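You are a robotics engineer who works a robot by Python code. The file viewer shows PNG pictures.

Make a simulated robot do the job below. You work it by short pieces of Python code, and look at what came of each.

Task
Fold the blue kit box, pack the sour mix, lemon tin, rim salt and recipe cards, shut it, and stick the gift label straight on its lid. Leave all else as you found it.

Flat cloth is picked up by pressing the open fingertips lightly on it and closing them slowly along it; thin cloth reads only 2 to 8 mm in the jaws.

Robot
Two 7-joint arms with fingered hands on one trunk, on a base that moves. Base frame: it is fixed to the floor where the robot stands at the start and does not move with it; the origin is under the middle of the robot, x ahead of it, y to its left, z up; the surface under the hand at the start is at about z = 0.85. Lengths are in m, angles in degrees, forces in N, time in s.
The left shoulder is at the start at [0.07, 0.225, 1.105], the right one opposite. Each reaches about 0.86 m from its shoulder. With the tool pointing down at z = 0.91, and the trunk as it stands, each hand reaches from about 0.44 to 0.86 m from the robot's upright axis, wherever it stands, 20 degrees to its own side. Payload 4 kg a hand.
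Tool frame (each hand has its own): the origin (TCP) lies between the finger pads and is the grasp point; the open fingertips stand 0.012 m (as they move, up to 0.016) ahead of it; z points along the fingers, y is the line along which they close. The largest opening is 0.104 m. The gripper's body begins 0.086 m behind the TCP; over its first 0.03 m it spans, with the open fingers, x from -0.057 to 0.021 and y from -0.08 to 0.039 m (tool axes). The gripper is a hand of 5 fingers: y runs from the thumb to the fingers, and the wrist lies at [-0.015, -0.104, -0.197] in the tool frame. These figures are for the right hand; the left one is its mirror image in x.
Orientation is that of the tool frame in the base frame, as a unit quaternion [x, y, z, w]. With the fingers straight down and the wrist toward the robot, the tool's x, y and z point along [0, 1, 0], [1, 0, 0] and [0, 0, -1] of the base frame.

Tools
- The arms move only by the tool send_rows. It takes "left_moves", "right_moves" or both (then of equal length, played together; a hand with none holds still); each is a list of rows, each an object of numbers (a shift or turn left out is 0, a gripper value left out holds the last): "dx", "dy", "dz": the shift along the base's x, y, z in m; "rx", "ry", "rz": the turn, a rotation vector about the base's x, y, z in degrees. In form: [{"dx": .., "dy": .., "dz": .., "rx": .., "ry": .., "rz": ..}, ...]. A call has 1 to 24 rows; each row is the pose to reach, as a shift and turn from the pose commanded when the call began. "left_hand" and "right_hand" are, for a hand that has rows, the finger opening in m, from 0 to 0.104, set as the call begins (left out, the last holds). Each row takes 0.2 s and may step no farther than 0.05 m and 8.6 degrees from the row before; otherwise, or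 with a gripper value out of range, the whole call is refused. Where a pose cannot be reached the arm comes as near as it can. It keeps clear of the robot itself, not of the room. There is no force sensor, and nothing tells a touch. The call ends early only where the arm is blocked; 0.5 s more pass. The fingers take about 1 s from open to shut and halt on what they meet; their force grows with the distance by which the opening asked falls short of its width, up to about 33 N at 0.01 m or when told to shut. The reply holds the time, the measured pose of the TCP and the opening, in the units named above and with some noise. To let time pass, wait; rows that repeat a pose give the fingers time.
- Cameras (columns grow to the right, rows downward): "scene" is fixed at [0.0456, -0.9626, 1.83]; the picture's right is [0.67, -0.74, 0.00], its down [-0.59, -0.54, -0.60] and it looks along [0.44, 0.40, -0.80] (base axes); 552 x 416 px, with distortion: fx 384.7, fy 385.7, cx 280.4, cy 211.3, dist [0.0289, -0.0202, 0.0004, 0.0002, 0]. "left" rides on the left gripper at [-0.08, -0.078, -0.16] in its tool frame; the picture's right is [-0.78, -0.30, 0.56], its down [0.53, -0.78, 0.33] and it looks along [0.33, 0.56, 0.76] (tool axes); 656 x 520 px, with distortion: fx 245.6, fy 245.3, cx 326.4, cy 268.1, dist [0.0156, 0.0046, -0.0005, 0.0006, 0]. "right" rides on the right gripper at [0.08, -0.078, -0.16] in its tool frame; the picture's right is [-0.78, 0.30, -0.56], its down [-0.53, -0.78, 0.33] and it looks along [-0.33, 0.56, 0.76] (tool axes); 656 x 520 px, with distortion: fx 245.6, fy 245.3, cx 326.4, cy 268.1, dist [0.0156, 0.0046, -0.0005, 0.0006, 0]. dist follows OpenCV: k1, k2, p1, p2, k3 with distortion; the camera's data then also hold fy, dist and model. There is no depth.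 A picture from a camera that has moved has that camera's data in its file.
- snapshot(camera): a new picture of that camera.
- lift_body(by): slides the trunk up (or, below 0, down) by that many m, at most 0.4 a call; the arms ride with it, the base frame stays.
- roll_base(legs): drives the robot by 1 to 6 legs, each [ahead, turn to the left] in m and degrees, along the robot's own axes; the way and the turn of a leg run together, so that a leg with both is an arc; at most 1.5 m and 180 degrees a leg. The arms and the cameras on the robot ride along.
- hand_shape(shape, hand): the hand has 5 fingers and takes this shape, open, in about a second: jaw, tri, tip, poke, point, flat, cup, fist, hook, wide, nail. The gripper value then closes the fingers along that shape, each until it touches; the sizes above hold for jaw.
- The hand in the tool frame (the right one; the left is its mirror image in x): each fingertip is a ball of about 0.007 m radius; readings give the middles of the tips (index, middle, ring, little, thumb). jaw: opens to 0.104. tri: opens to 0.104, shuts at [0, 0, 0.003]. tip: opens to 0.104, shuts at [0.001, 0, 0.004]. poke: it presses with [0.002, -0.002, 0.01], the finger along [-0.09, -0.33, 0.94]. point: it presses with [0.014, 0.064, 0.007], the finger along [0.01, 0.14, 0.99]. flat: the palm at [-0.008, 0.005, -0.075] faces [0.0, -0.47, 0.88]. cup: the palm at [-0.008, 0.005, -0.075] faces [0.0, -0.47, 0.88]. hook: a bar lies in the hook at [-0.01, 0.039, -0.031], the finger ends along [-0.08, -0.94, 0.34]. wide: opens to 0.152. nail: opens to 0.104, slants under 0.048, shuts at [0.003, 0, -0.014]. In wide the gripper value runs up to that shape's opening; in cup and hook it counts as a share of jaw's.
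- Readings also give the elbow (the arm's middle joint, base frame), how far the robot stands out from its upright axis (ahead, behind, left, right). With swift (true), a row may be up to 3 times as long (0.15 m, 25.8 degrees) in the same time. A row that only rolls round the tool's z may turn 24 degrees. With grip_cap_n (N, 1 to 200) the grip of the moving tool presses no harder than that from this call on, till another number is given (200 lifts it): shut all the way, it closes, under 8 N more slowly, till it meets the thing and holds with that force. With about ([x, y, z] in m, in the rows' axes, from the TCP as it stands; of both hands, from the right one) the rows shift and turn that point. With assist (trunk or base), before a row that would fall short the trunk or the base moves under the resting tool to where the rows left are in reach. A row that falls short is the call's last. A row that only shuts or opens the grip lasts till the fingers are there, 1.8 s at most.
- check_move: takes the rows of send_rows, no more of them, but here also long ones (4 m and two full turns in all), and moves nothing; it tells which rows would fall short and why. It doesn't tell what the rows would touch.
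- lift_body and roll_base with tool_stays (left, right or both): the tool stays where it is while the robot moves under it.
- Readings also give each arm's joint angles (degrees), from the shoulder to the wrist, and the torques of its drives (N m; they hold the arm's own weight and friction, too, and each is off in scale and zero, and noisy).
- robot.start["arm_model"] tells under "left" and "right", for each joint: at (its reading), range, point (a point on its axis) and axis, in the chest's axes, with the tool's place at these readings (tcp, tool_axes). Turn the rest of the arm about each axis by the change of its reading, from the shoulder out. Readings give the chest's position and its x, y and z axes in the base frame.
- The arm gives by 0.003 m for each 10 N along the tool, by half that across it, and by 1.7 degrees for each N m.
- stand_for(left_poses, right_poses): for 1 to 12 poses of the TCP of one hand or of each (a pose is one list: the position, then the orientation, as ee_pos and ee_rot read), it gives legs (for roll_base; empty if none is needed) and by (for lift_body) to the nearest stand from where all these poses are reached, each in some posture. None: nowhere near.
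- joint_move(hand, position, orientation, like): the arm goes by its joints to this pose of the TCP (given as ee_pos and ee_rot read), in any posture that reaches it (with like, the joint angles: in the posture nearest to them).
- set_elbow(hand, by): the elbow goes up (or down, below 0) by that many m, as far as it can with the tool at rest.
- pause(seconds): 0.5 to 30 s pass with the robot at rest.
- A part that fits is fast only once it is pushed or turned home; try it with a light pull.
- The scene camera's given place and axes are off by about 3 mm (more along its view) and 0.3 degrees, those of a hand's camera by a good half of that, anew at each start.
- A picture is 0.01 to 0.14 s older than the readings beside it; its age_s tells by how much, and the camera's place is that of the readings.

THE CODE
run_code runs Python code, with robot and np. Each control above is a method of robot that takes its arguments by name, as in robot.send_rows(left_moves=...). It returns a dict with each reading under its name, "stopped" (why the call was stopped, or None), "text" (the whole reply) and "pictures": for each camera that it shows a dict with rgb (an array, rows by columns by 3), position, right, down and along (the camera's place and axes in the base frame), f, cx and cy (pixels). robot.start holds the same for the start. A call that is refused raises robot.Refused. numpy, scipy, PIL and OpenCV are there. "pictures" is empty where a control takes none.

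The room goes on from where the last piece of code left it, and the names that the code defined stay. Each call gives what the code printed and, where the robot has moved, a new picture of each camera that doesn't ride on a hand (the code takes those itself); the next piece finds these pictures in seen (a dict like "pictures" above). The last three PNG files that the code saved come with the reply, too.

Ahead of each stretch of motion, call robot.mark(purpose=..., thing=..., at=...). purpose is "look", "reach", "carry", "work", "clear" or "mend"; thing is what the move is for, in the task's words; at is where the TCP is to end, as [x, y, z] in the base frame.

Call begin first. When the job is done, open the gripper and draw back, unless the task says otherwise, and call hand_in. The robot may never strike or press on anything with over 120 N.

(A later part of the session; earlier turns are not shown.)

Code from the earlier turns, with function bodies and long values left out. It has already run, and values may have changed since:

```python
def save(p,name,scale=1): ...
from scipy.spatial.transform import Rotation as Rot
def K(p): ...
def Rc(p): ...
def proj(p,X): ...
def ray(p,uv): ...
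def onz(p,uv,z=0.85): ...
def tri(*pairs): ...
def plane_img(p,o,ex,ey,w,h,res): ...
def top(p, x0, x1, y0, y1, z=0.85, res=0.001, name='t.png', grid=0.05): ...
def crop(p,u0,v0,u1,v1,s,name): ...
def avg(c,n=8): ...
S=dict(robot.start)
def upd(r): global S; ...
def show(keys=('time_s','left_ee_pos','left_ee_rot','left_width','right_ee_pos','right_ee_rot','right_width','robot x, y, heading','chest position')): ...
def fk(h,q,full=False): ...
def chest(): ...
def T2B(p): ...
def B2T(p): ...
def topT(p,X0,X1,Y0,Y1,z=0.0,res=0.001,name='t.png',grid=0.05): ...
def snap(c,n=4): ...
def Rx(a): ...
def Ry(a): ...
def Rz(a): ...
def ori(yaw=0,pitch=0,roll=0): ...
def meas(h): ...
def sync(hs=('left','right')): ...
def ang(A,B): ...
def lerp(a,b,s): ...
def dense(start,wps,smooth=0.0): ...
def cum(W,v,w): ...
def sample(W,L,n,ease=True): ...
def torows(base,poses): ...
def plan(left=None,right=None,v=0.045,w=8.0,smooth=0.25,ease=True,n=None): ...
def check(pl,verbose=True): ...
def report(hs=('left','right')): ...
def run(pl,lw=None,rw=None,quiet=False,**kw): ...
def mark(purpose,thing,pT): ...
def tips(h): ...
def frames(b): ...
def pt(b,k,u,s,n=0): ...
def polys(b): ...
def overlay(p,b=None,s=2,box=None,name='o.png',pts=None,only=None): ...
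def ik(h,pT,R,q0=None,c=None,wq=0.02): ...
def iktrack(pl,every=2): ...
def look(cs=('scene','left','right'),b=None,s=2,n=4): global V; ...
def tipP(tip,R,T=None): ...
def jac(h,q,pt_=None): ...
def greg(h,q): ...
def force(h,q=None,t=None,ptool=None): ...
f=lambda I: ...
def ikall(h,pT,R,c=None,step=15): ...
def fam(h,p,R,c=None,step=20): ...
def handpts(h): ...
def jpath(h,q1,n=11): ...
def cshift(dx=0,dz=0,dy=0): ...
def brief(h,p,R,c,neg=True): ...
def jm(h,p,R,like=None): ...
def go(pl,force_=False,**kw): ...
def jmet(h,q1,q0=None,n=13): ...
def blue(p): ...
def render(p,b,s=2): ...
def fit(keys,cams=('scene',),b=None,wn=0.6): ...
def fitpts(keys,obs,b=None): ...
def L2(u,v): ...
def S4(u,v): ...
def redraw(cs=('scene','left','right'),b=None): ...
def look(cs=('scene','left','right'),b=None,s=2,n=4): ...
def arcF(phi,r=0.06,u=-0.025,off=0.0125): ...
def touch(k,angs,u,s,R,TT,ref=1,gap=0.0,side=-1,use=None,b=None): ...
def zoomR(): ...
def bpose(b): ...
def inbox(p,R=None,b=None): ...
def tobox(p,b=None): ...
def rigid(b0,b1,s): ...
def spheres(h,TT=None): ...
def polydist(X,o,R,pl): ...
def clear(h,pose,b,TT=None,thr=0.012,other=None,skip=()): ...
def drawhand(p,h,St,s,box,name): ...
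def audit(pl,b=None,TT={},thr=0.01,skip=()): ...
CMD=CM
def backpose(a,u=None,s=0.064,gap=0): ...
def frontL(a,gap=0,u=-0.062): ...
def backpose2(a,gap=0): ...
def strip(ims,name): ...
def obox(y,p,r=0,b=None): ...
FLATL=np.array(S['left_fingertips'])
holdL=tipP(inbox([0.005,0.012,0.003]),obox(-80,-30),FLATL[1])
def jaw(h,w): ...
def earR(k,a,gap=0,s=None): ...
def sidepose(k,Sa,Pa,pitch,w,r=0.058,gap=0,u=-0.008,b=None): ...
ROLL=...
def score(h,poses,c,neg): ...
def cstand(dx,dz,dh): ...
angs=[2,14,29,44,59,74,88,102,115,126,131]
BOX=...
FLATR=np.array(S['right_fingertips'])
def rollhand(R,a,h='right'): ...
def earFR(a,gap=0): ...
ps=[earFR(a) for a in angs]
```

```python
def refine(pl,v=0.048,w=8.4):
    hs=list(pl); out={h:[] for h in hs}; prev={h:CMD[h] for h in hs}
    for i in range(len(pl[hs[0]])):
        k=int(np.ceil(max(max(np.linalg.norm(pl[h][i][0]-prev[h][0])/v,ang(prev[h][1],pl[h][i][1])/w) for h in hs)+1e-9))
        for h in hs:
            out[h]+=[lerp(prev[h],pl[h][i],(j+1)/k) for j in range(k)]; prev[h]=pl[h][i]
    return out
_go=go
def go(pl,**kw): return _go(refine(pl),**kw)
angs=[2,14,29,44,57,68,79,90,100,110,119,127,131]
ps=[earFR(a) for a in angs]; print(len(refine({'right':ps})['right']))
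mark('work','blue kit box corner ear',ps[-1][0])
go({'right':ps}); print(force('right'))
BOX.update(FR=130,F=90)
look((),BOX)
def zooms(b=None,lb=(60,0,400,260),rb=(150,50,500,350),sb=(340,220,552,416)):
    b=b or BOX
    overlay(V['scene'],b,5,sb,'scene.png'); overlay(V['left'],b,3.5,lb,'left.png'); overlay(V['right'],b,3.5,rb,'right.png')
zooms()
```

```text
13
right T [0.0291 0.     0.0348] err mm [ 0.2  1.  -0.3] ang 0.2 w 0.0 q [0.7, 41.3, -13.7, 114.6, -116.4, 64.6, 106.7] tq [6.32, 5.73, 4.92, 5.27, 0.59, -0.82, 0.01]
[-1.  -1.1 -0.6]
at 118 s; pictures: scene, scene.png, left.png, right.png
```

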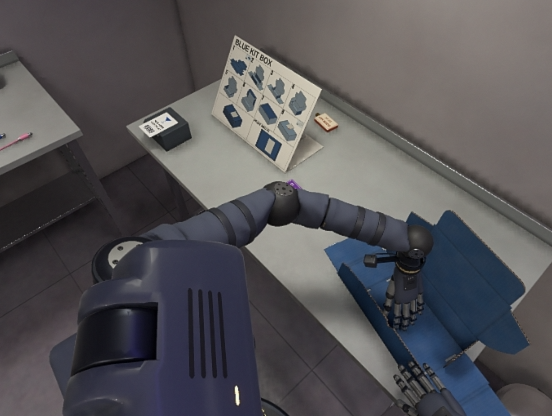

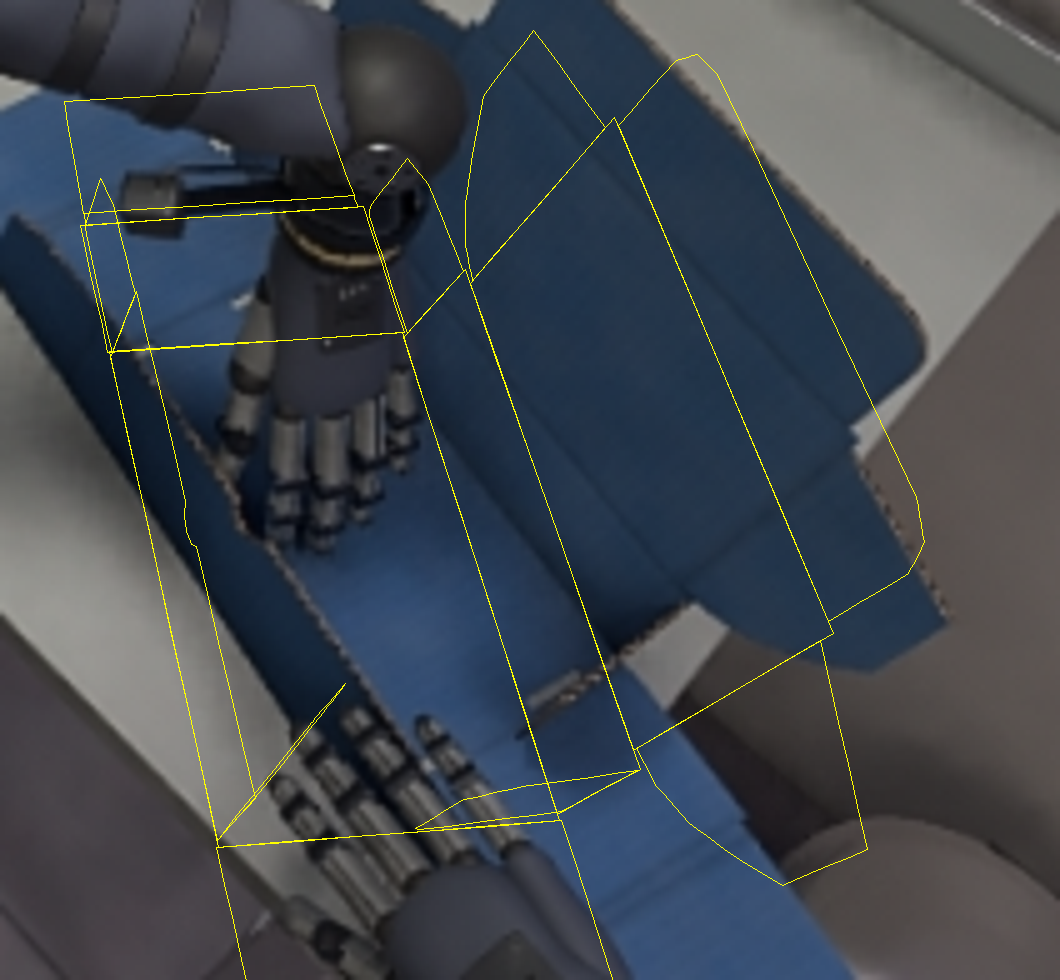

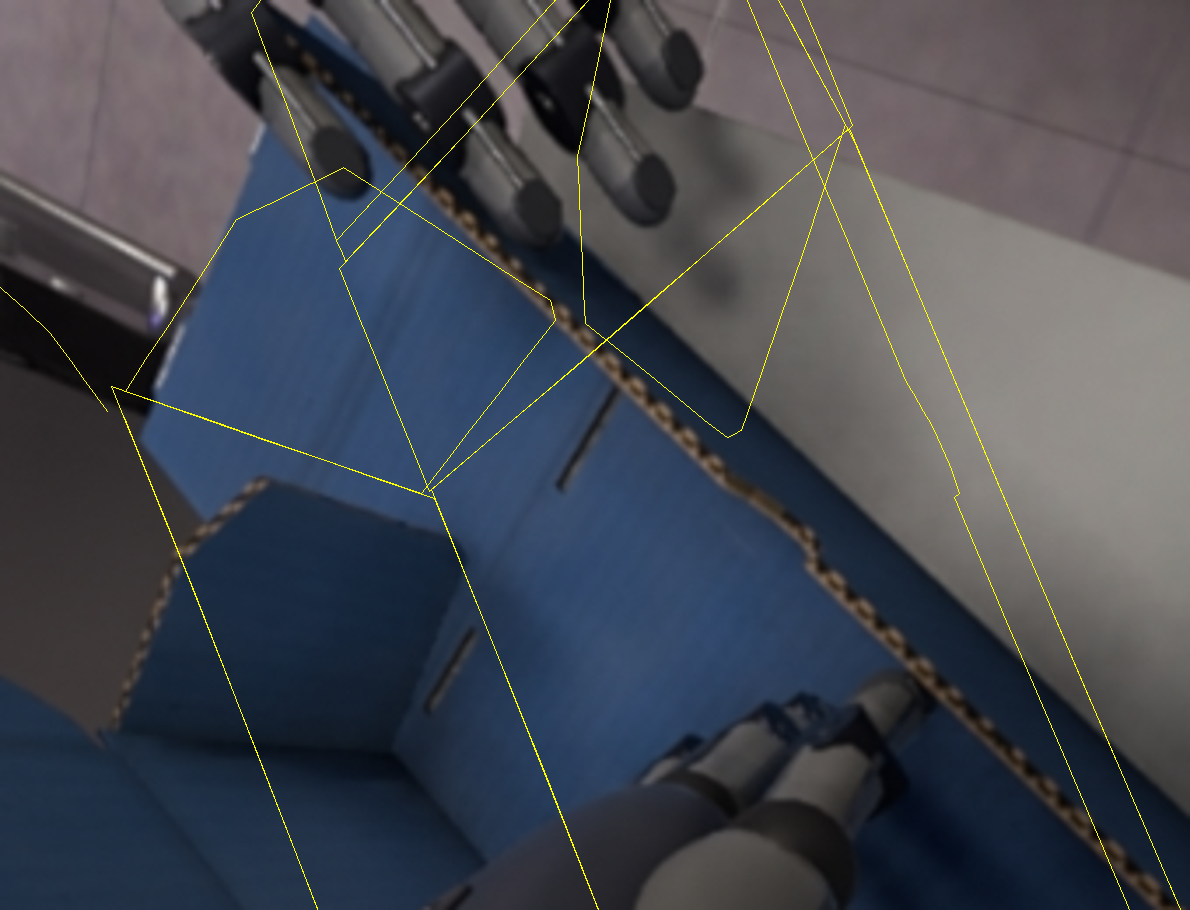

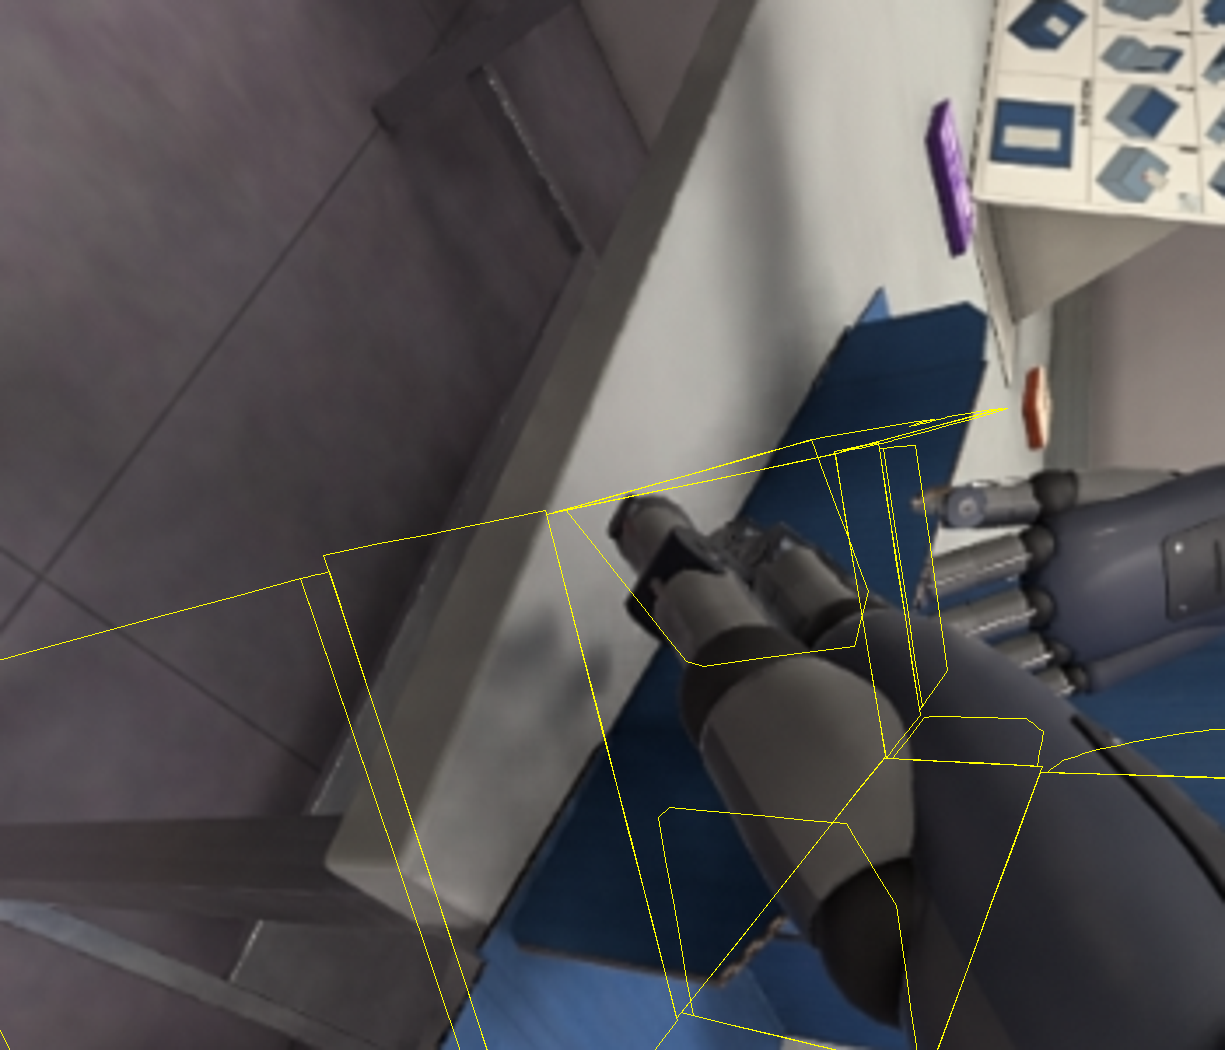

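```python
b=dict(BOX,yaw=-17,x=0.148,y=0.153,FR=5,F=100)
b=fit(['x','y','yaw','B','L'],('scene',),b=b); b=fit(['x','y','yaw','B','L','F','FR'],('scene','right','left'),b=b)
BOX=b; redraw()
```

```text
{'x': 0.1662, 'y': 0.168, 'yaw': -14.9, 'B': 88.2, 'L': -0.7} 9867
{'x': 0.1641, 'y': 0.1667, 'yaw': -15.5, 'B': 89.7, 'L': -3.3, 'F': 93.8, 'FR': 29.4} 26317
at 118 s; pictures: scene.png, left.png, right.png
```

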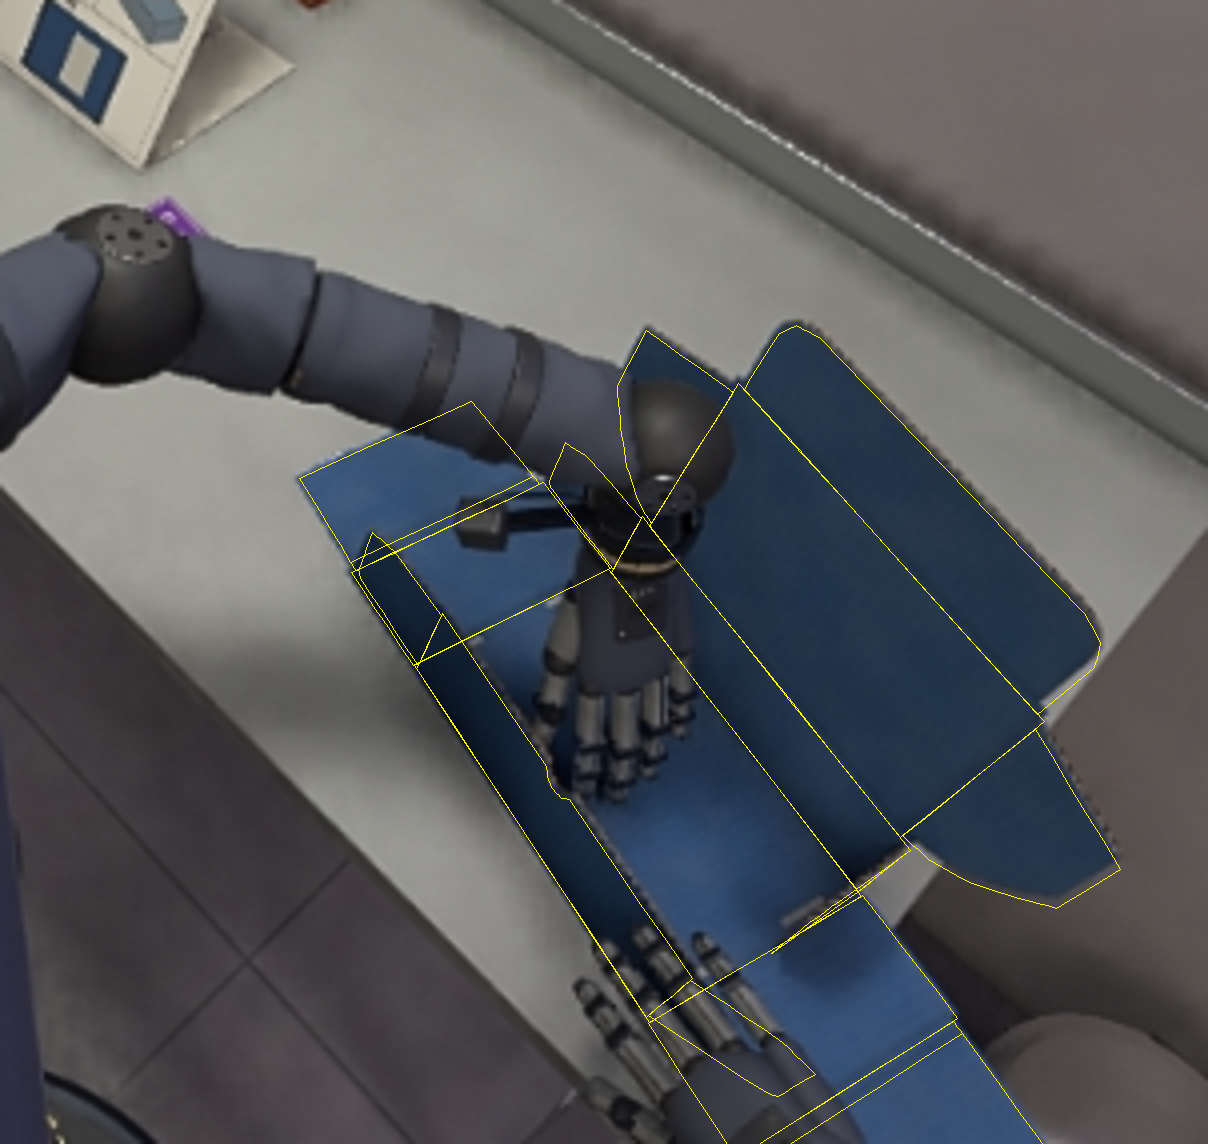

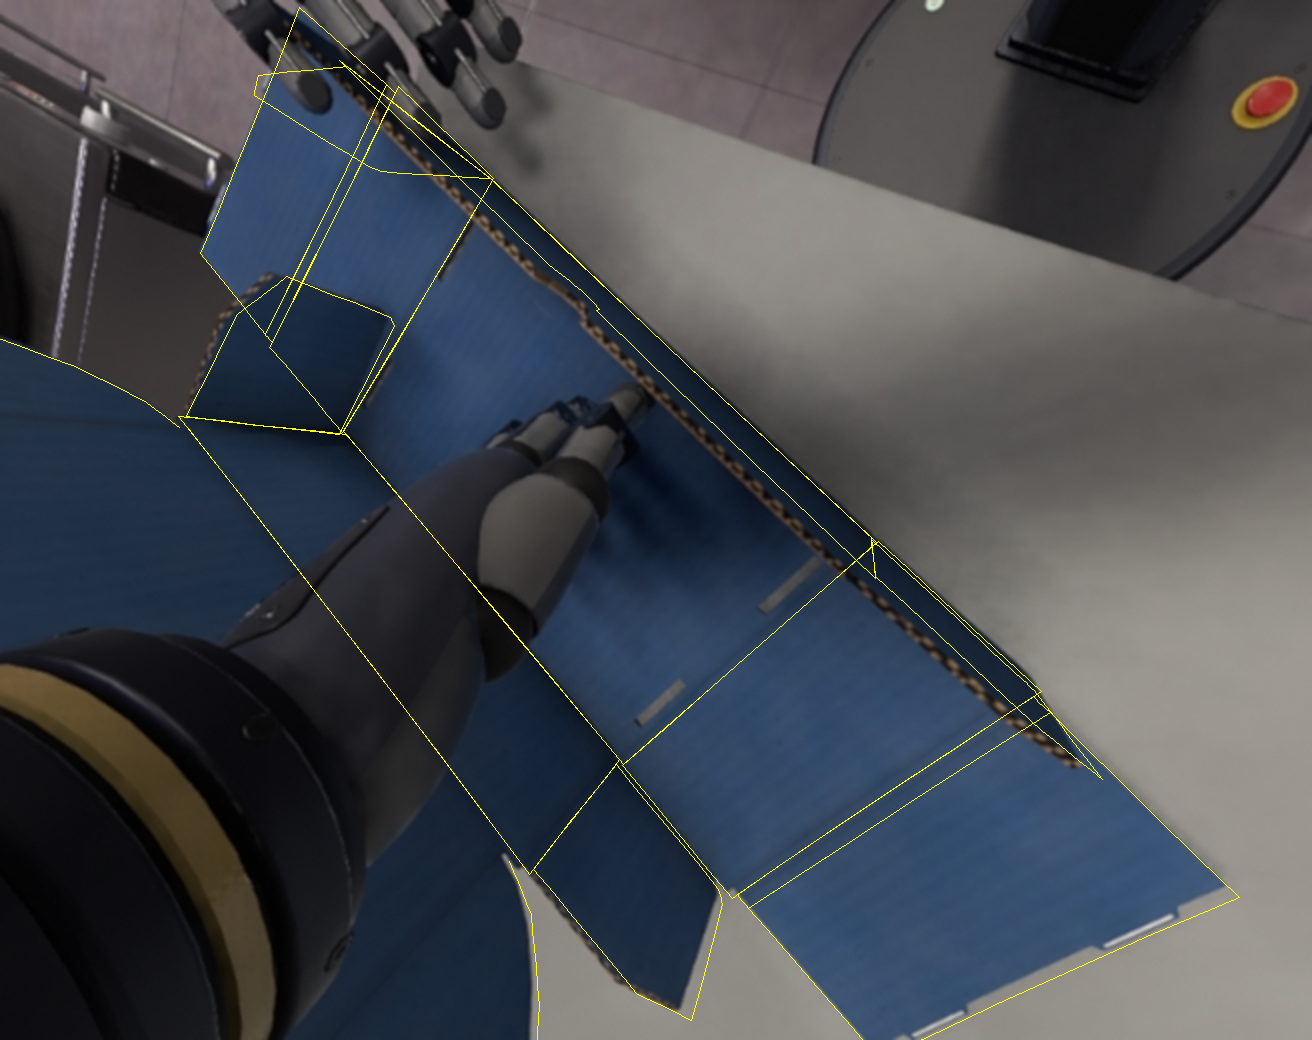

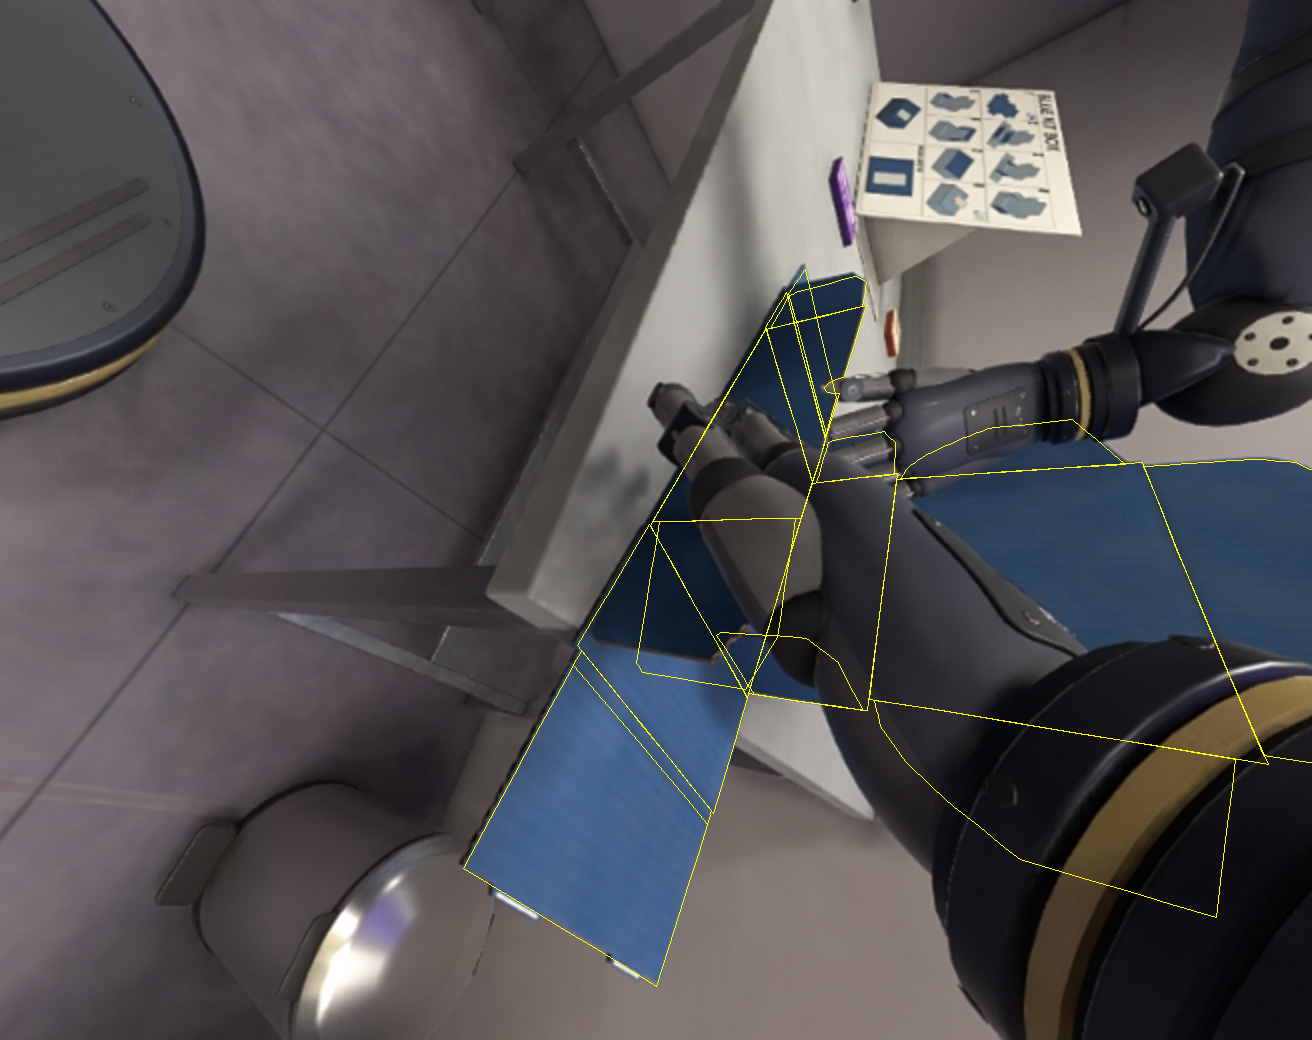

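```python
report()
print(BOX)
```

```text
left T [0.1837 0.2562 0.0419] err mm [0.3 0.  1.9] ang 1.0 w 0.0 q [73.4, 9.7, -92.3, 58.4, 85.6, -73.5, -64.0] tq [16.1, -1.49, 4.01, 0.25, 0.23, 0.29, 0.04]
right T [0.0291 0.     0.0348] err mm [ 0.2  1.  -0.3] ang 0.2 w 0.0 q [0.7, 41.3, -13.7, 114.6, -116.4, 64.6, 106.7] tq [6.32, 5.73, 4.92, 5.27, 0.59, -0.82, 0.01]
{'x': 0.1641, 'y': 0.1667, 'z': 0.002, 'yaw': -15.5, 'rx': 0.0, 'ry': 0.0, 'F': 93.8, 'B': 89.7, 'L': -3.3, 'T': 0, 'FL': 0, 'FR': 29.4, 'BL': 0, 'BR': 86.2, 'LL': 0, 'LR': 0, 'SL': 0, 'SR': 0, 'PL': 0, 'PR': 0, 'IL': 0, 'IR': 0}
at 118 s; pictures: none, as the robot has not moved
```

```python
BOX.update(F=99,FR=8,B=88.5,L=-1)
look()
print(tips('left')); print(tips('right'))
print(ROLL, holdL, FLATR, FLATL)
```

```text
[[0.12816023 0.17508284 0.01604382]
 [0.14457259 0.15950437 0.00809423]
 [0.16871739 0.15532044 0.01588737]
 [0.19368771 0.15634552 0.03606861]
 [0.11511298 0.21031812 0.05501592]]
[[ 0.02045363  0.09828131  0.04920387]
 [ 0.0432626   0.10581104  0.05297402]
 [ 0.06102368  0.09563748  0.06692366]
 [ 0.0729032   0.07163399  0.08900781]
 [-0.0191455   0.06473796  0.05860612]]
[(0, 0, 72, 0.075), (10, 4, 68, 0.075), (22, 9, 62, 0.075), (36, 14, 56, 0.075), (50, 20, 50, 0.075), (64, 26, 44, 0.075), (78, 32, 39, 0.075), (88, 38, 35, 0.075), (90, 45, 30, 0.075), (90, 57, 15, 0.066), (90, 68, 3, 0.054), (90, 80, -3, 0.03), (90, 90, 0, 0.01)] (array([0.18338877, 0.25617236, 0.04000174]), array([[ 0.88861723, -0.39720217,  0.22932478],
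       [-0.45864955, -0.7695651 ,  0.44430862],
       [ 0.        , -0.5       , -0.8660254 ]])) [[ 0.0116  0.0959 -0.0245]
 [-0.0098  0.1061 -0.0191]
 [-0.0327  0.0978 -0.0236]
 [-0.0547  0.0728 -0.0326]
 [ 0.04    0.0574 -0.0467]] [[-0.0113  0.0953 -0.0215]
 [ 0.0113  0.1057 -0.0183]
 [ 0.033   0.097  -0.024 ]
 [ 0.0548  0.0764 -0.0355]
 [-0.0411  0.0557 -0.0475]]
at 118 s; pictures: scene.png, left.png, right.png
```

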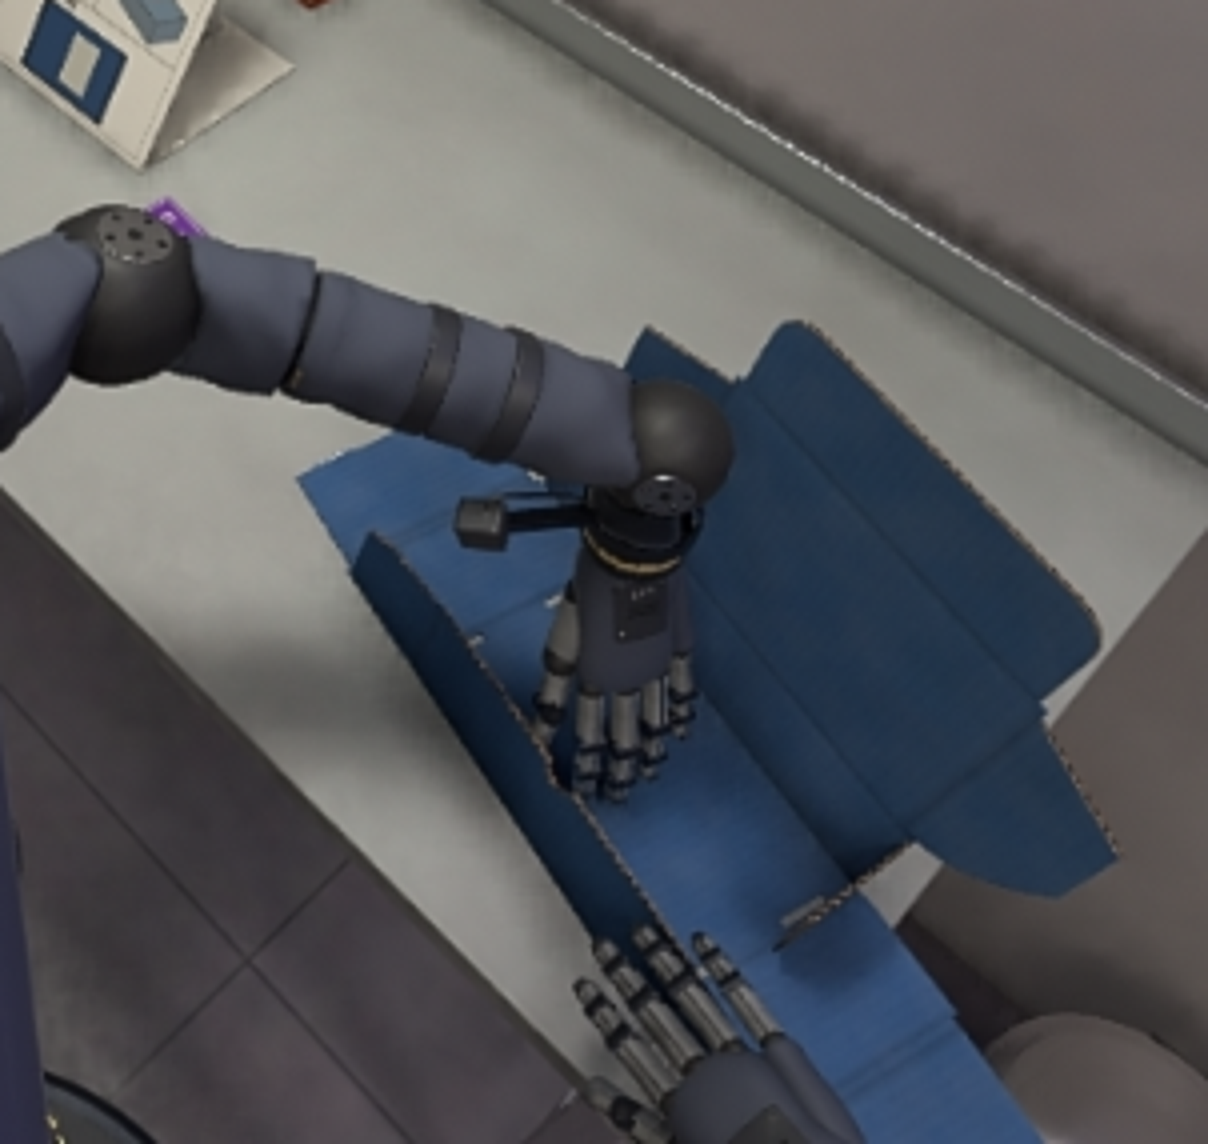

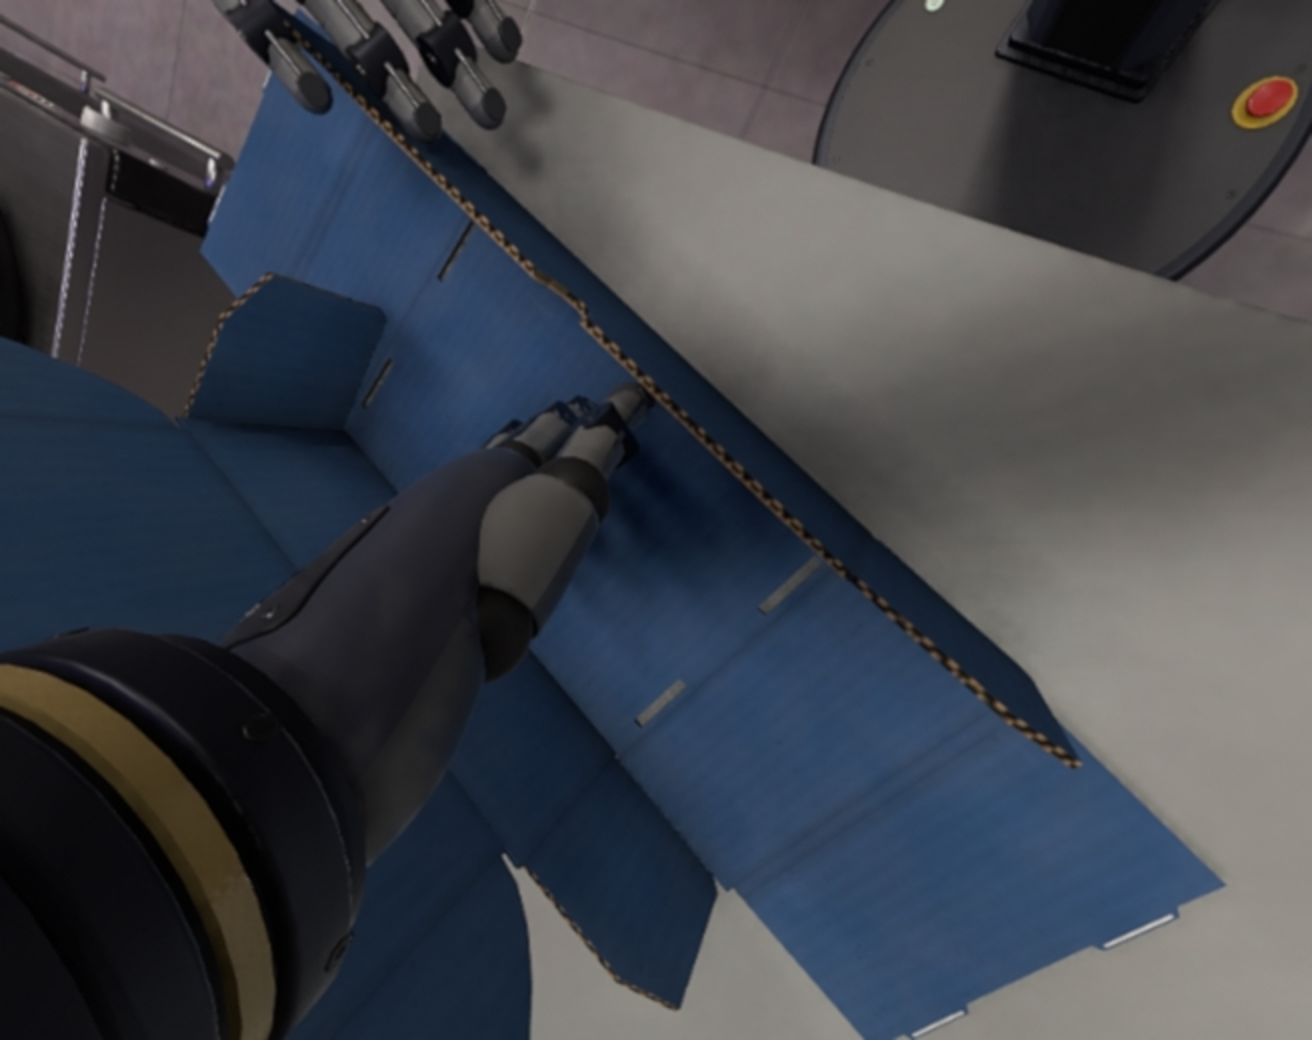

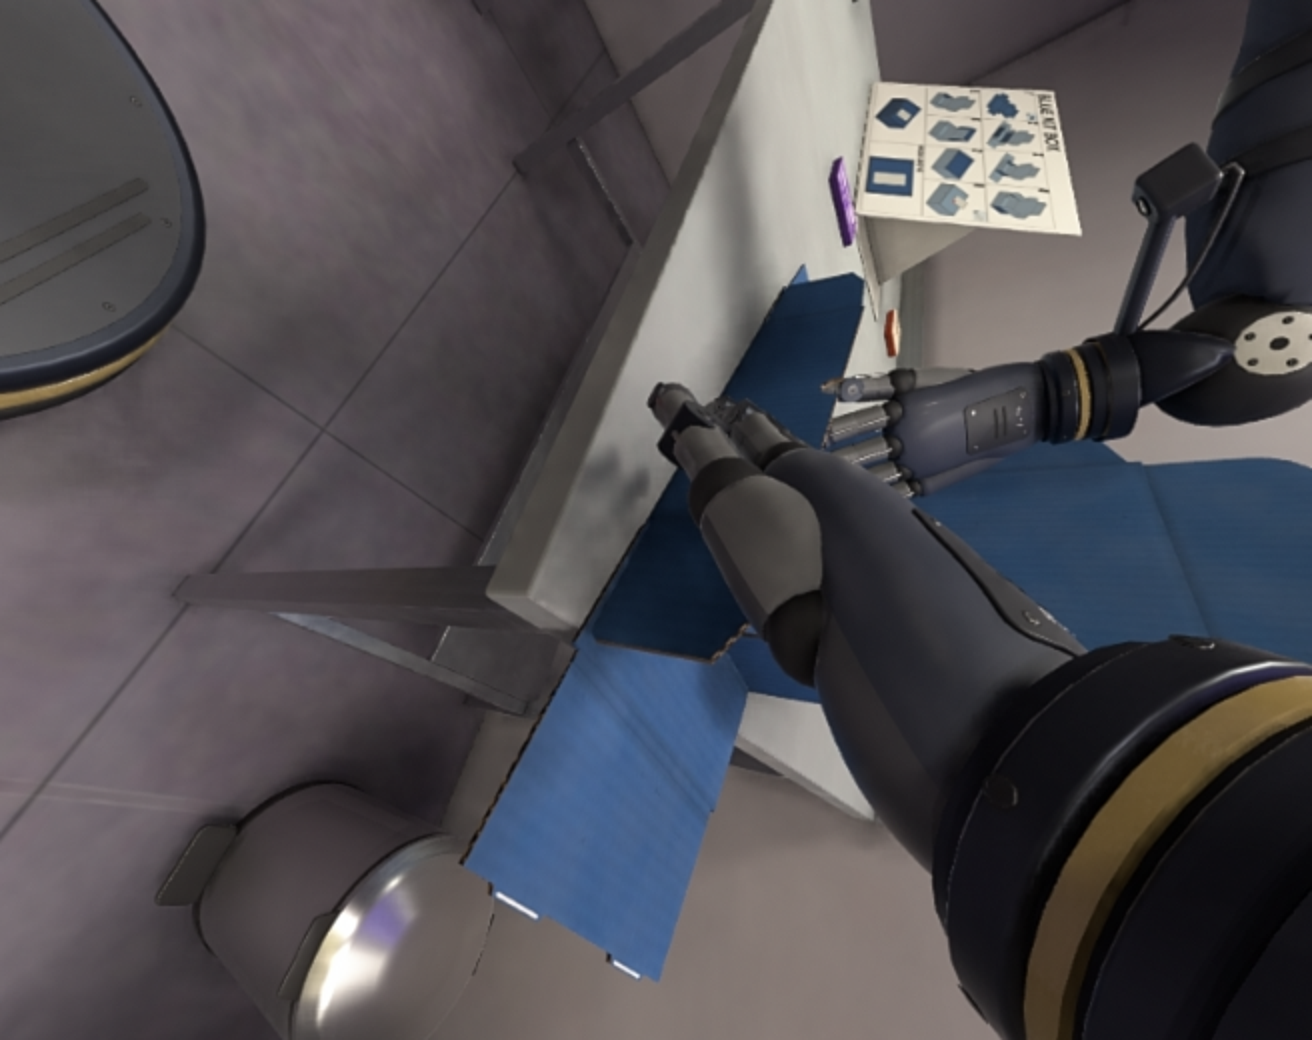

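```python
redraw(b=BOX)
print(tobox(tips('left')[4]), [np.round(tobox(t),3) for t in tips('left')])
print(force('left'),force('right'))
```

```text
[-0.05886182  0.02894054  0.05501592] [array([-0.037, -0.002,  0.016]), array([-0.017, -0.012,  0.008]), array([ 0.007, -0.01 ,  0.016]), array([ 0.031, -0.002,  0.036]), array([-0.059,  0.029,  0.055])]
[-0.8  0.9  5.7] [-1.  -1.1 -0.6]
at 118 s; pictures: scene.png, left.png, right.png
```

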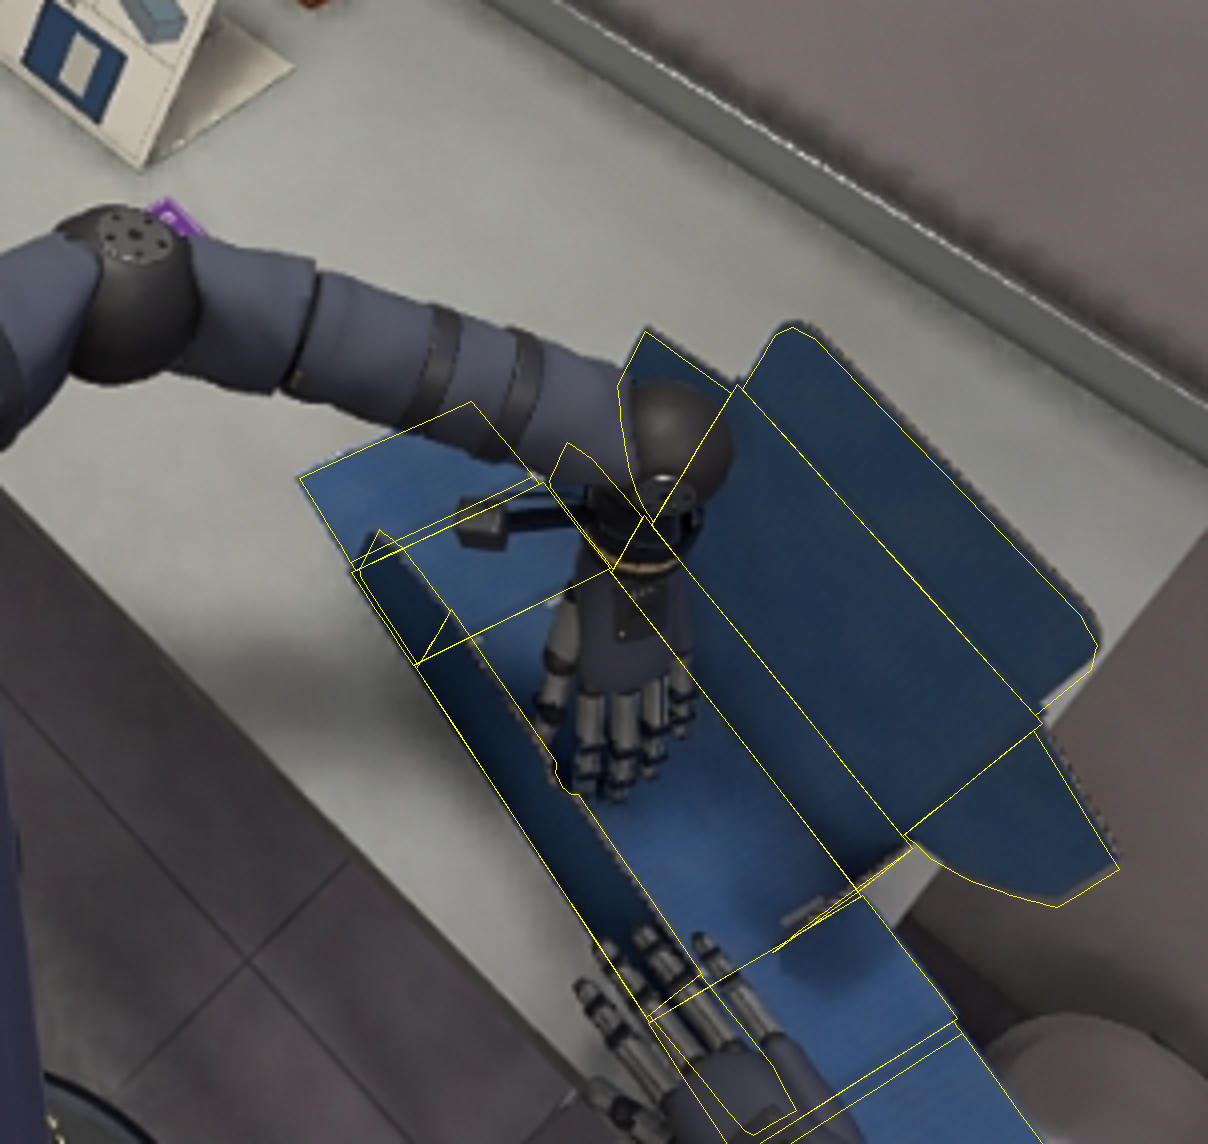

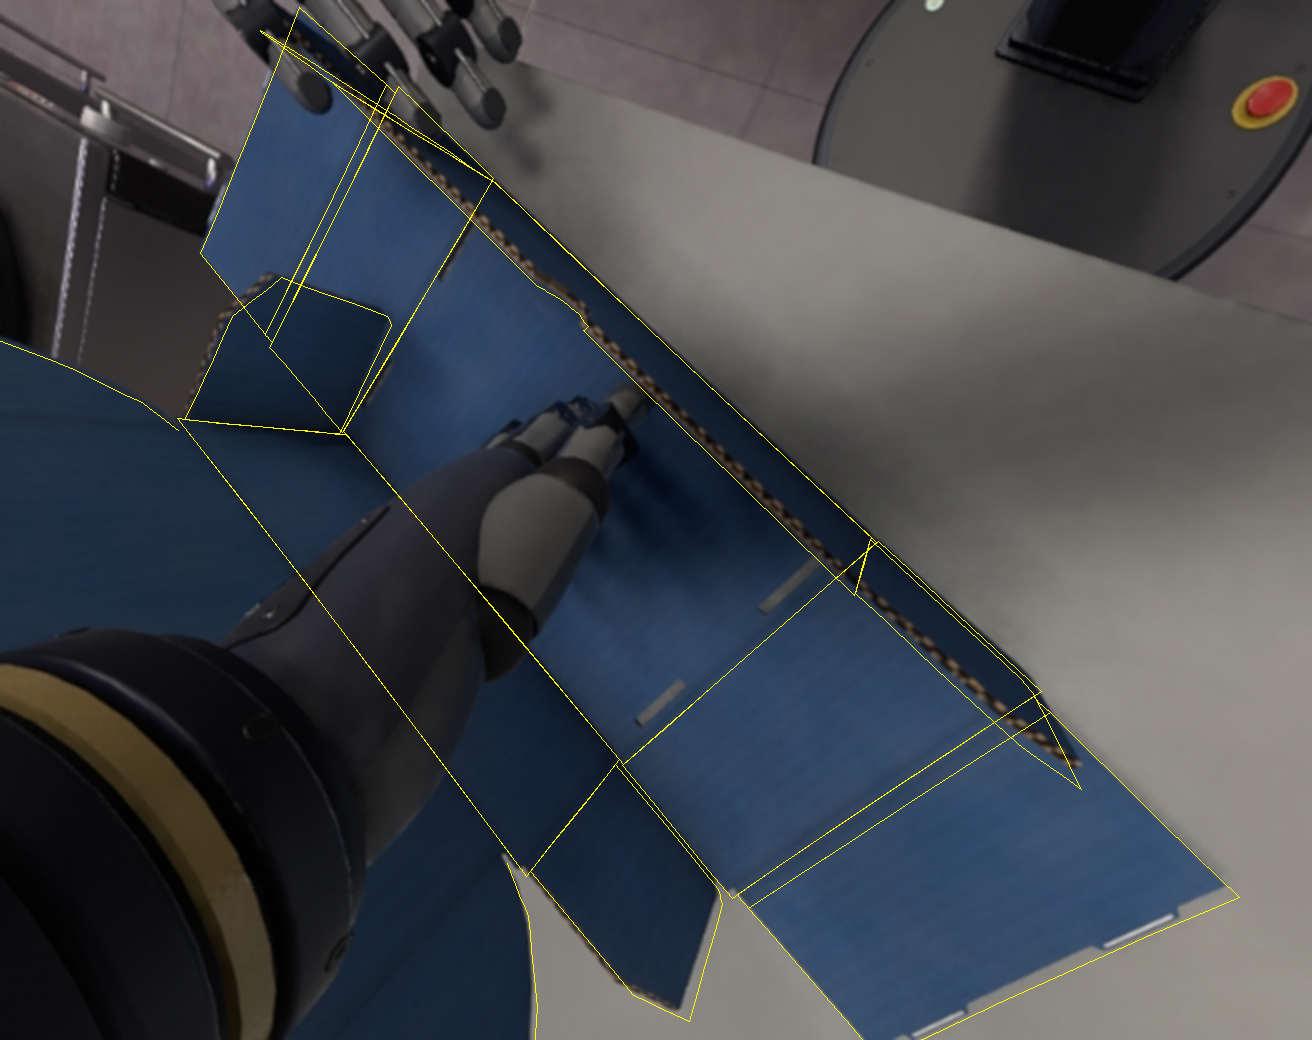

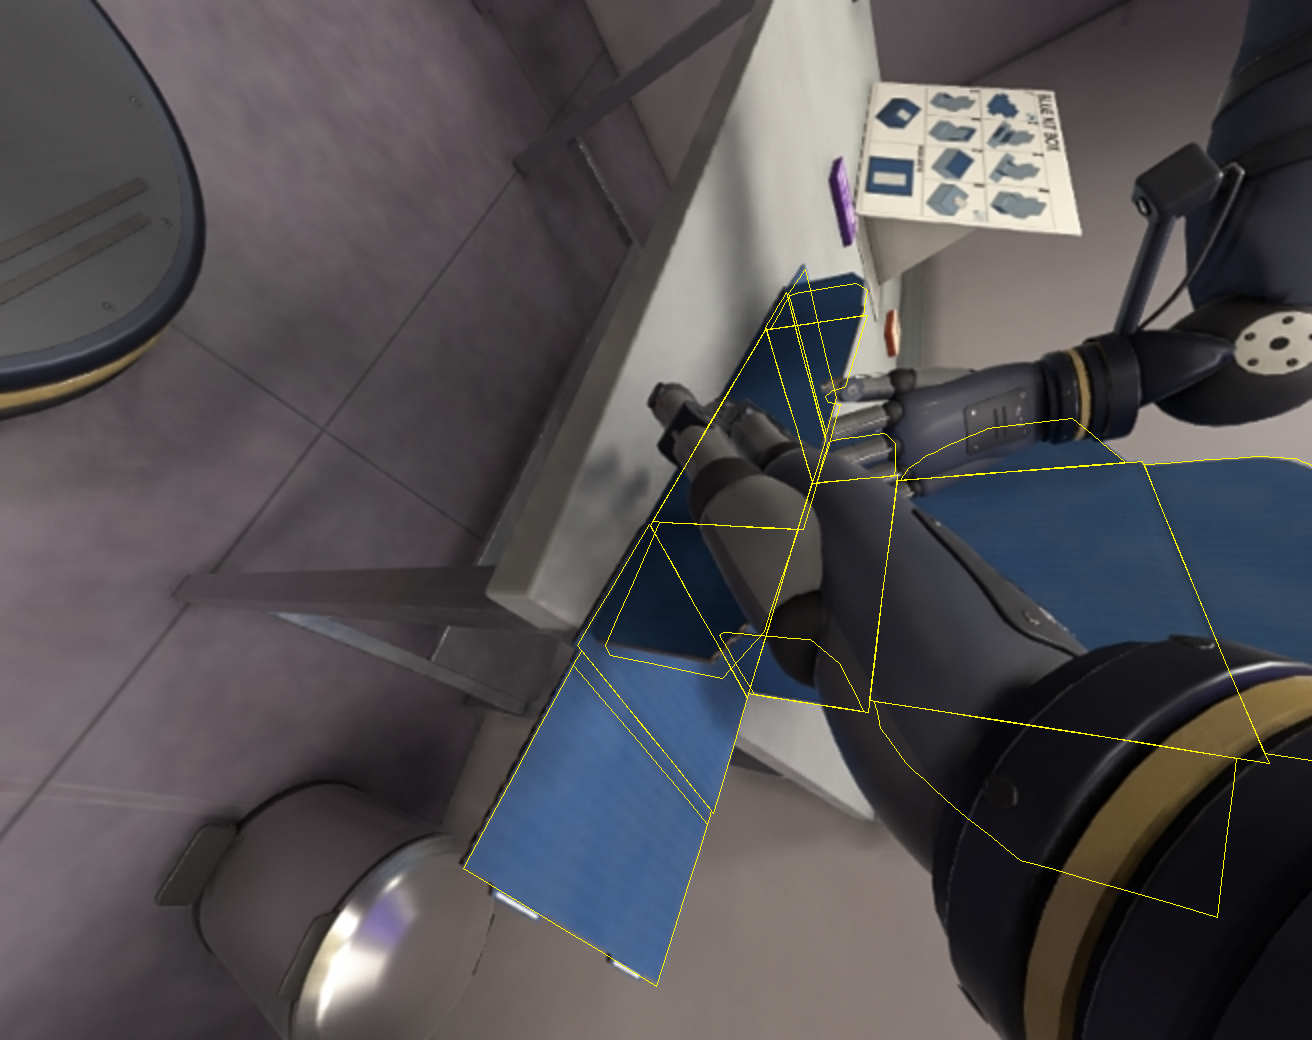

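```python
BOX.update(F=96,FR=2)
Rb=Rz(BOX['yaw'])
piv=tips('left')[1]
def pivot(pose,piv,Rd): return (piv+Rd@(pose[0]-piv),Rd@pose[1])
bb=dict(BOX,F=85)
for yw,tl in [(0,10),(0,15),(0,20),(8,10),(8,15),(15,10),(15,15),(0,25)]:
    Rd=Rb@Rz(yw)@Ry(-tl)@Rb.T
    ps=pivot(CMD['left'],piv,Rd)
    TT=np.array(S['left_fingertips'])
    print(yw,tl,clear('left',ps,bb,None,0.02),[np.round(tobox(ps[0]+ps[1]@t),3).tolist() for t in TT[[0,4]]])
def earFR2(a,gap=0,u=0.034):
    y=np.interp(a,[0,60,100,140],[62,76,94,112]); p=np.interp(a,[0,60,140],[10,6,0]); ss=np.interp(a,[0,60,140],[0.062,0.056,0.05]); ro=np.interp(a,[40,125],[-8,-28])
    return touch('FR',{'FR':a,'F':86},u,ss,rollhand(obox(y,p),ro),FLATR,gap=gap,use=[0,1,2])
for a in range(0,141,20):
    ps=earFR2(a); print(a,np.round(ps[0],3),clear('right',ps,dict(BOX,F=86,FR=a),FLATR,0.012),[np.round(tobox(ps[0]+ps[1]@t),3).tolist() for t in FLATR[:3]])
```

```text
0 10 {'base': ('mid', -6), 'F': ('thumb', 11), 'table': ('mid', -2)} [[-0.038, -0.001, 0.009], [-0.066, 0.029, 0.044]]
0 15 {'base': ('mid', -6), 'F': ('thumb', 7), 'table': ('mid', -2)} [[-0.038, -0.001, 0.007], [-0.069, 0.029, 0.04]]
0 20 {'base': ('mid', -6), 'F': ('thumb', 4), 'table': ('mid', -2)} [[-0.037, -0.001, 0.006], [-0.072, 0.029, 0.035]]
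8 10 {'base': ('mid', -6), 'F': ('thumb', 6), 'table': ('mid', -2)} [[-0.039, -0.004, 0.009], [-0.071, 0.021, 0.044]]
8 15 {'base': ('mid', -6), 'F': ('link', 2), 'table': ('mid', -2)} [[-0.039, -0.004, 0.007], [-0.074, 0.021, 0.04]]
15 10 {'base': ('mid', -6), 'F': ('link', 1), 'table': ('mid', -2)} [[-0.04, -0.007, 0.009], [-0.075, 0.014, 0.044]]
15 15 {'base': ('mid', -6), 'F': ('link', -3), 'table': ('mid', -2)} [[-0.04, -0.007, 0.007], [-0.078, 0.014, 0.04]]
0 25 {'base': ('idx', -7), 'F': ('link', 1), 'table': ('idx', -3)} [[-0.037, -0.001, 0.004], [-0.074, 0.029, 0.03]]
0 [-0.06  -0.055 -0.004] {'FR': ('ring', 1)} [[-0.133, -0.185, 0.035], [-0.109, -0.184, 0.034], [-0.093, -0.202, 0.04]]
20 [-0.029 -0.07   0.   ] {'FR': ('ring', 1)} [[-0.106, -0.188, 0.037], [-0.082, -0.186, 0.036], [-0.064, -0.202, 0.042]]
40 [ 0.004 -0.073  0.005] {'FR': ('ring', 1)} [[-0.081, -0.18, 0.039], [-0.057, -0.176, 0.038], [-0.038, -0.19, 0.044]]
60 [ 0.037 -0.068  0.008] {'FR': ('mid', 0)} [[-0.063, -0.165, 0.039], [-0.04, -0.158, 0.039], [-0.02, -0.17, 0.047]]
80 [ 0.069 -0.061  0.012] {'FR': ('mid', 0)} [[-0.053, -0.152, 0.038], [-0.032, -0.14, 0.04], [-0.011, -0.148, 0.05]]
100 [ 0.097 -0.048  0.016] {'FR': ('mid', 0), 'BR': ('ring', 7)} [[-0.049, -0.137, 0.037], [-0.03, -0.122, 0.04], [-0.009, -0.125, 0.052]]
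120 [ 0.119 -0.029  0.02 ] {'FR': ('mid', 0), 'BR': ('link', 0)} [[-0.05, -0.123, 0.036], [-0.035, -0.104, 0.039], [-0.014, -0.103, 0.053]]
140 [ 0.131 -0.009  0.022] {'FR': ('mid', 0)} [[-0.057, -0.111, 0.035], [-0.045, -0.09, 0.039], [-0.025, -0.085, 0.053]]
at 118 s; pictures: none, as the robot has not moved
```

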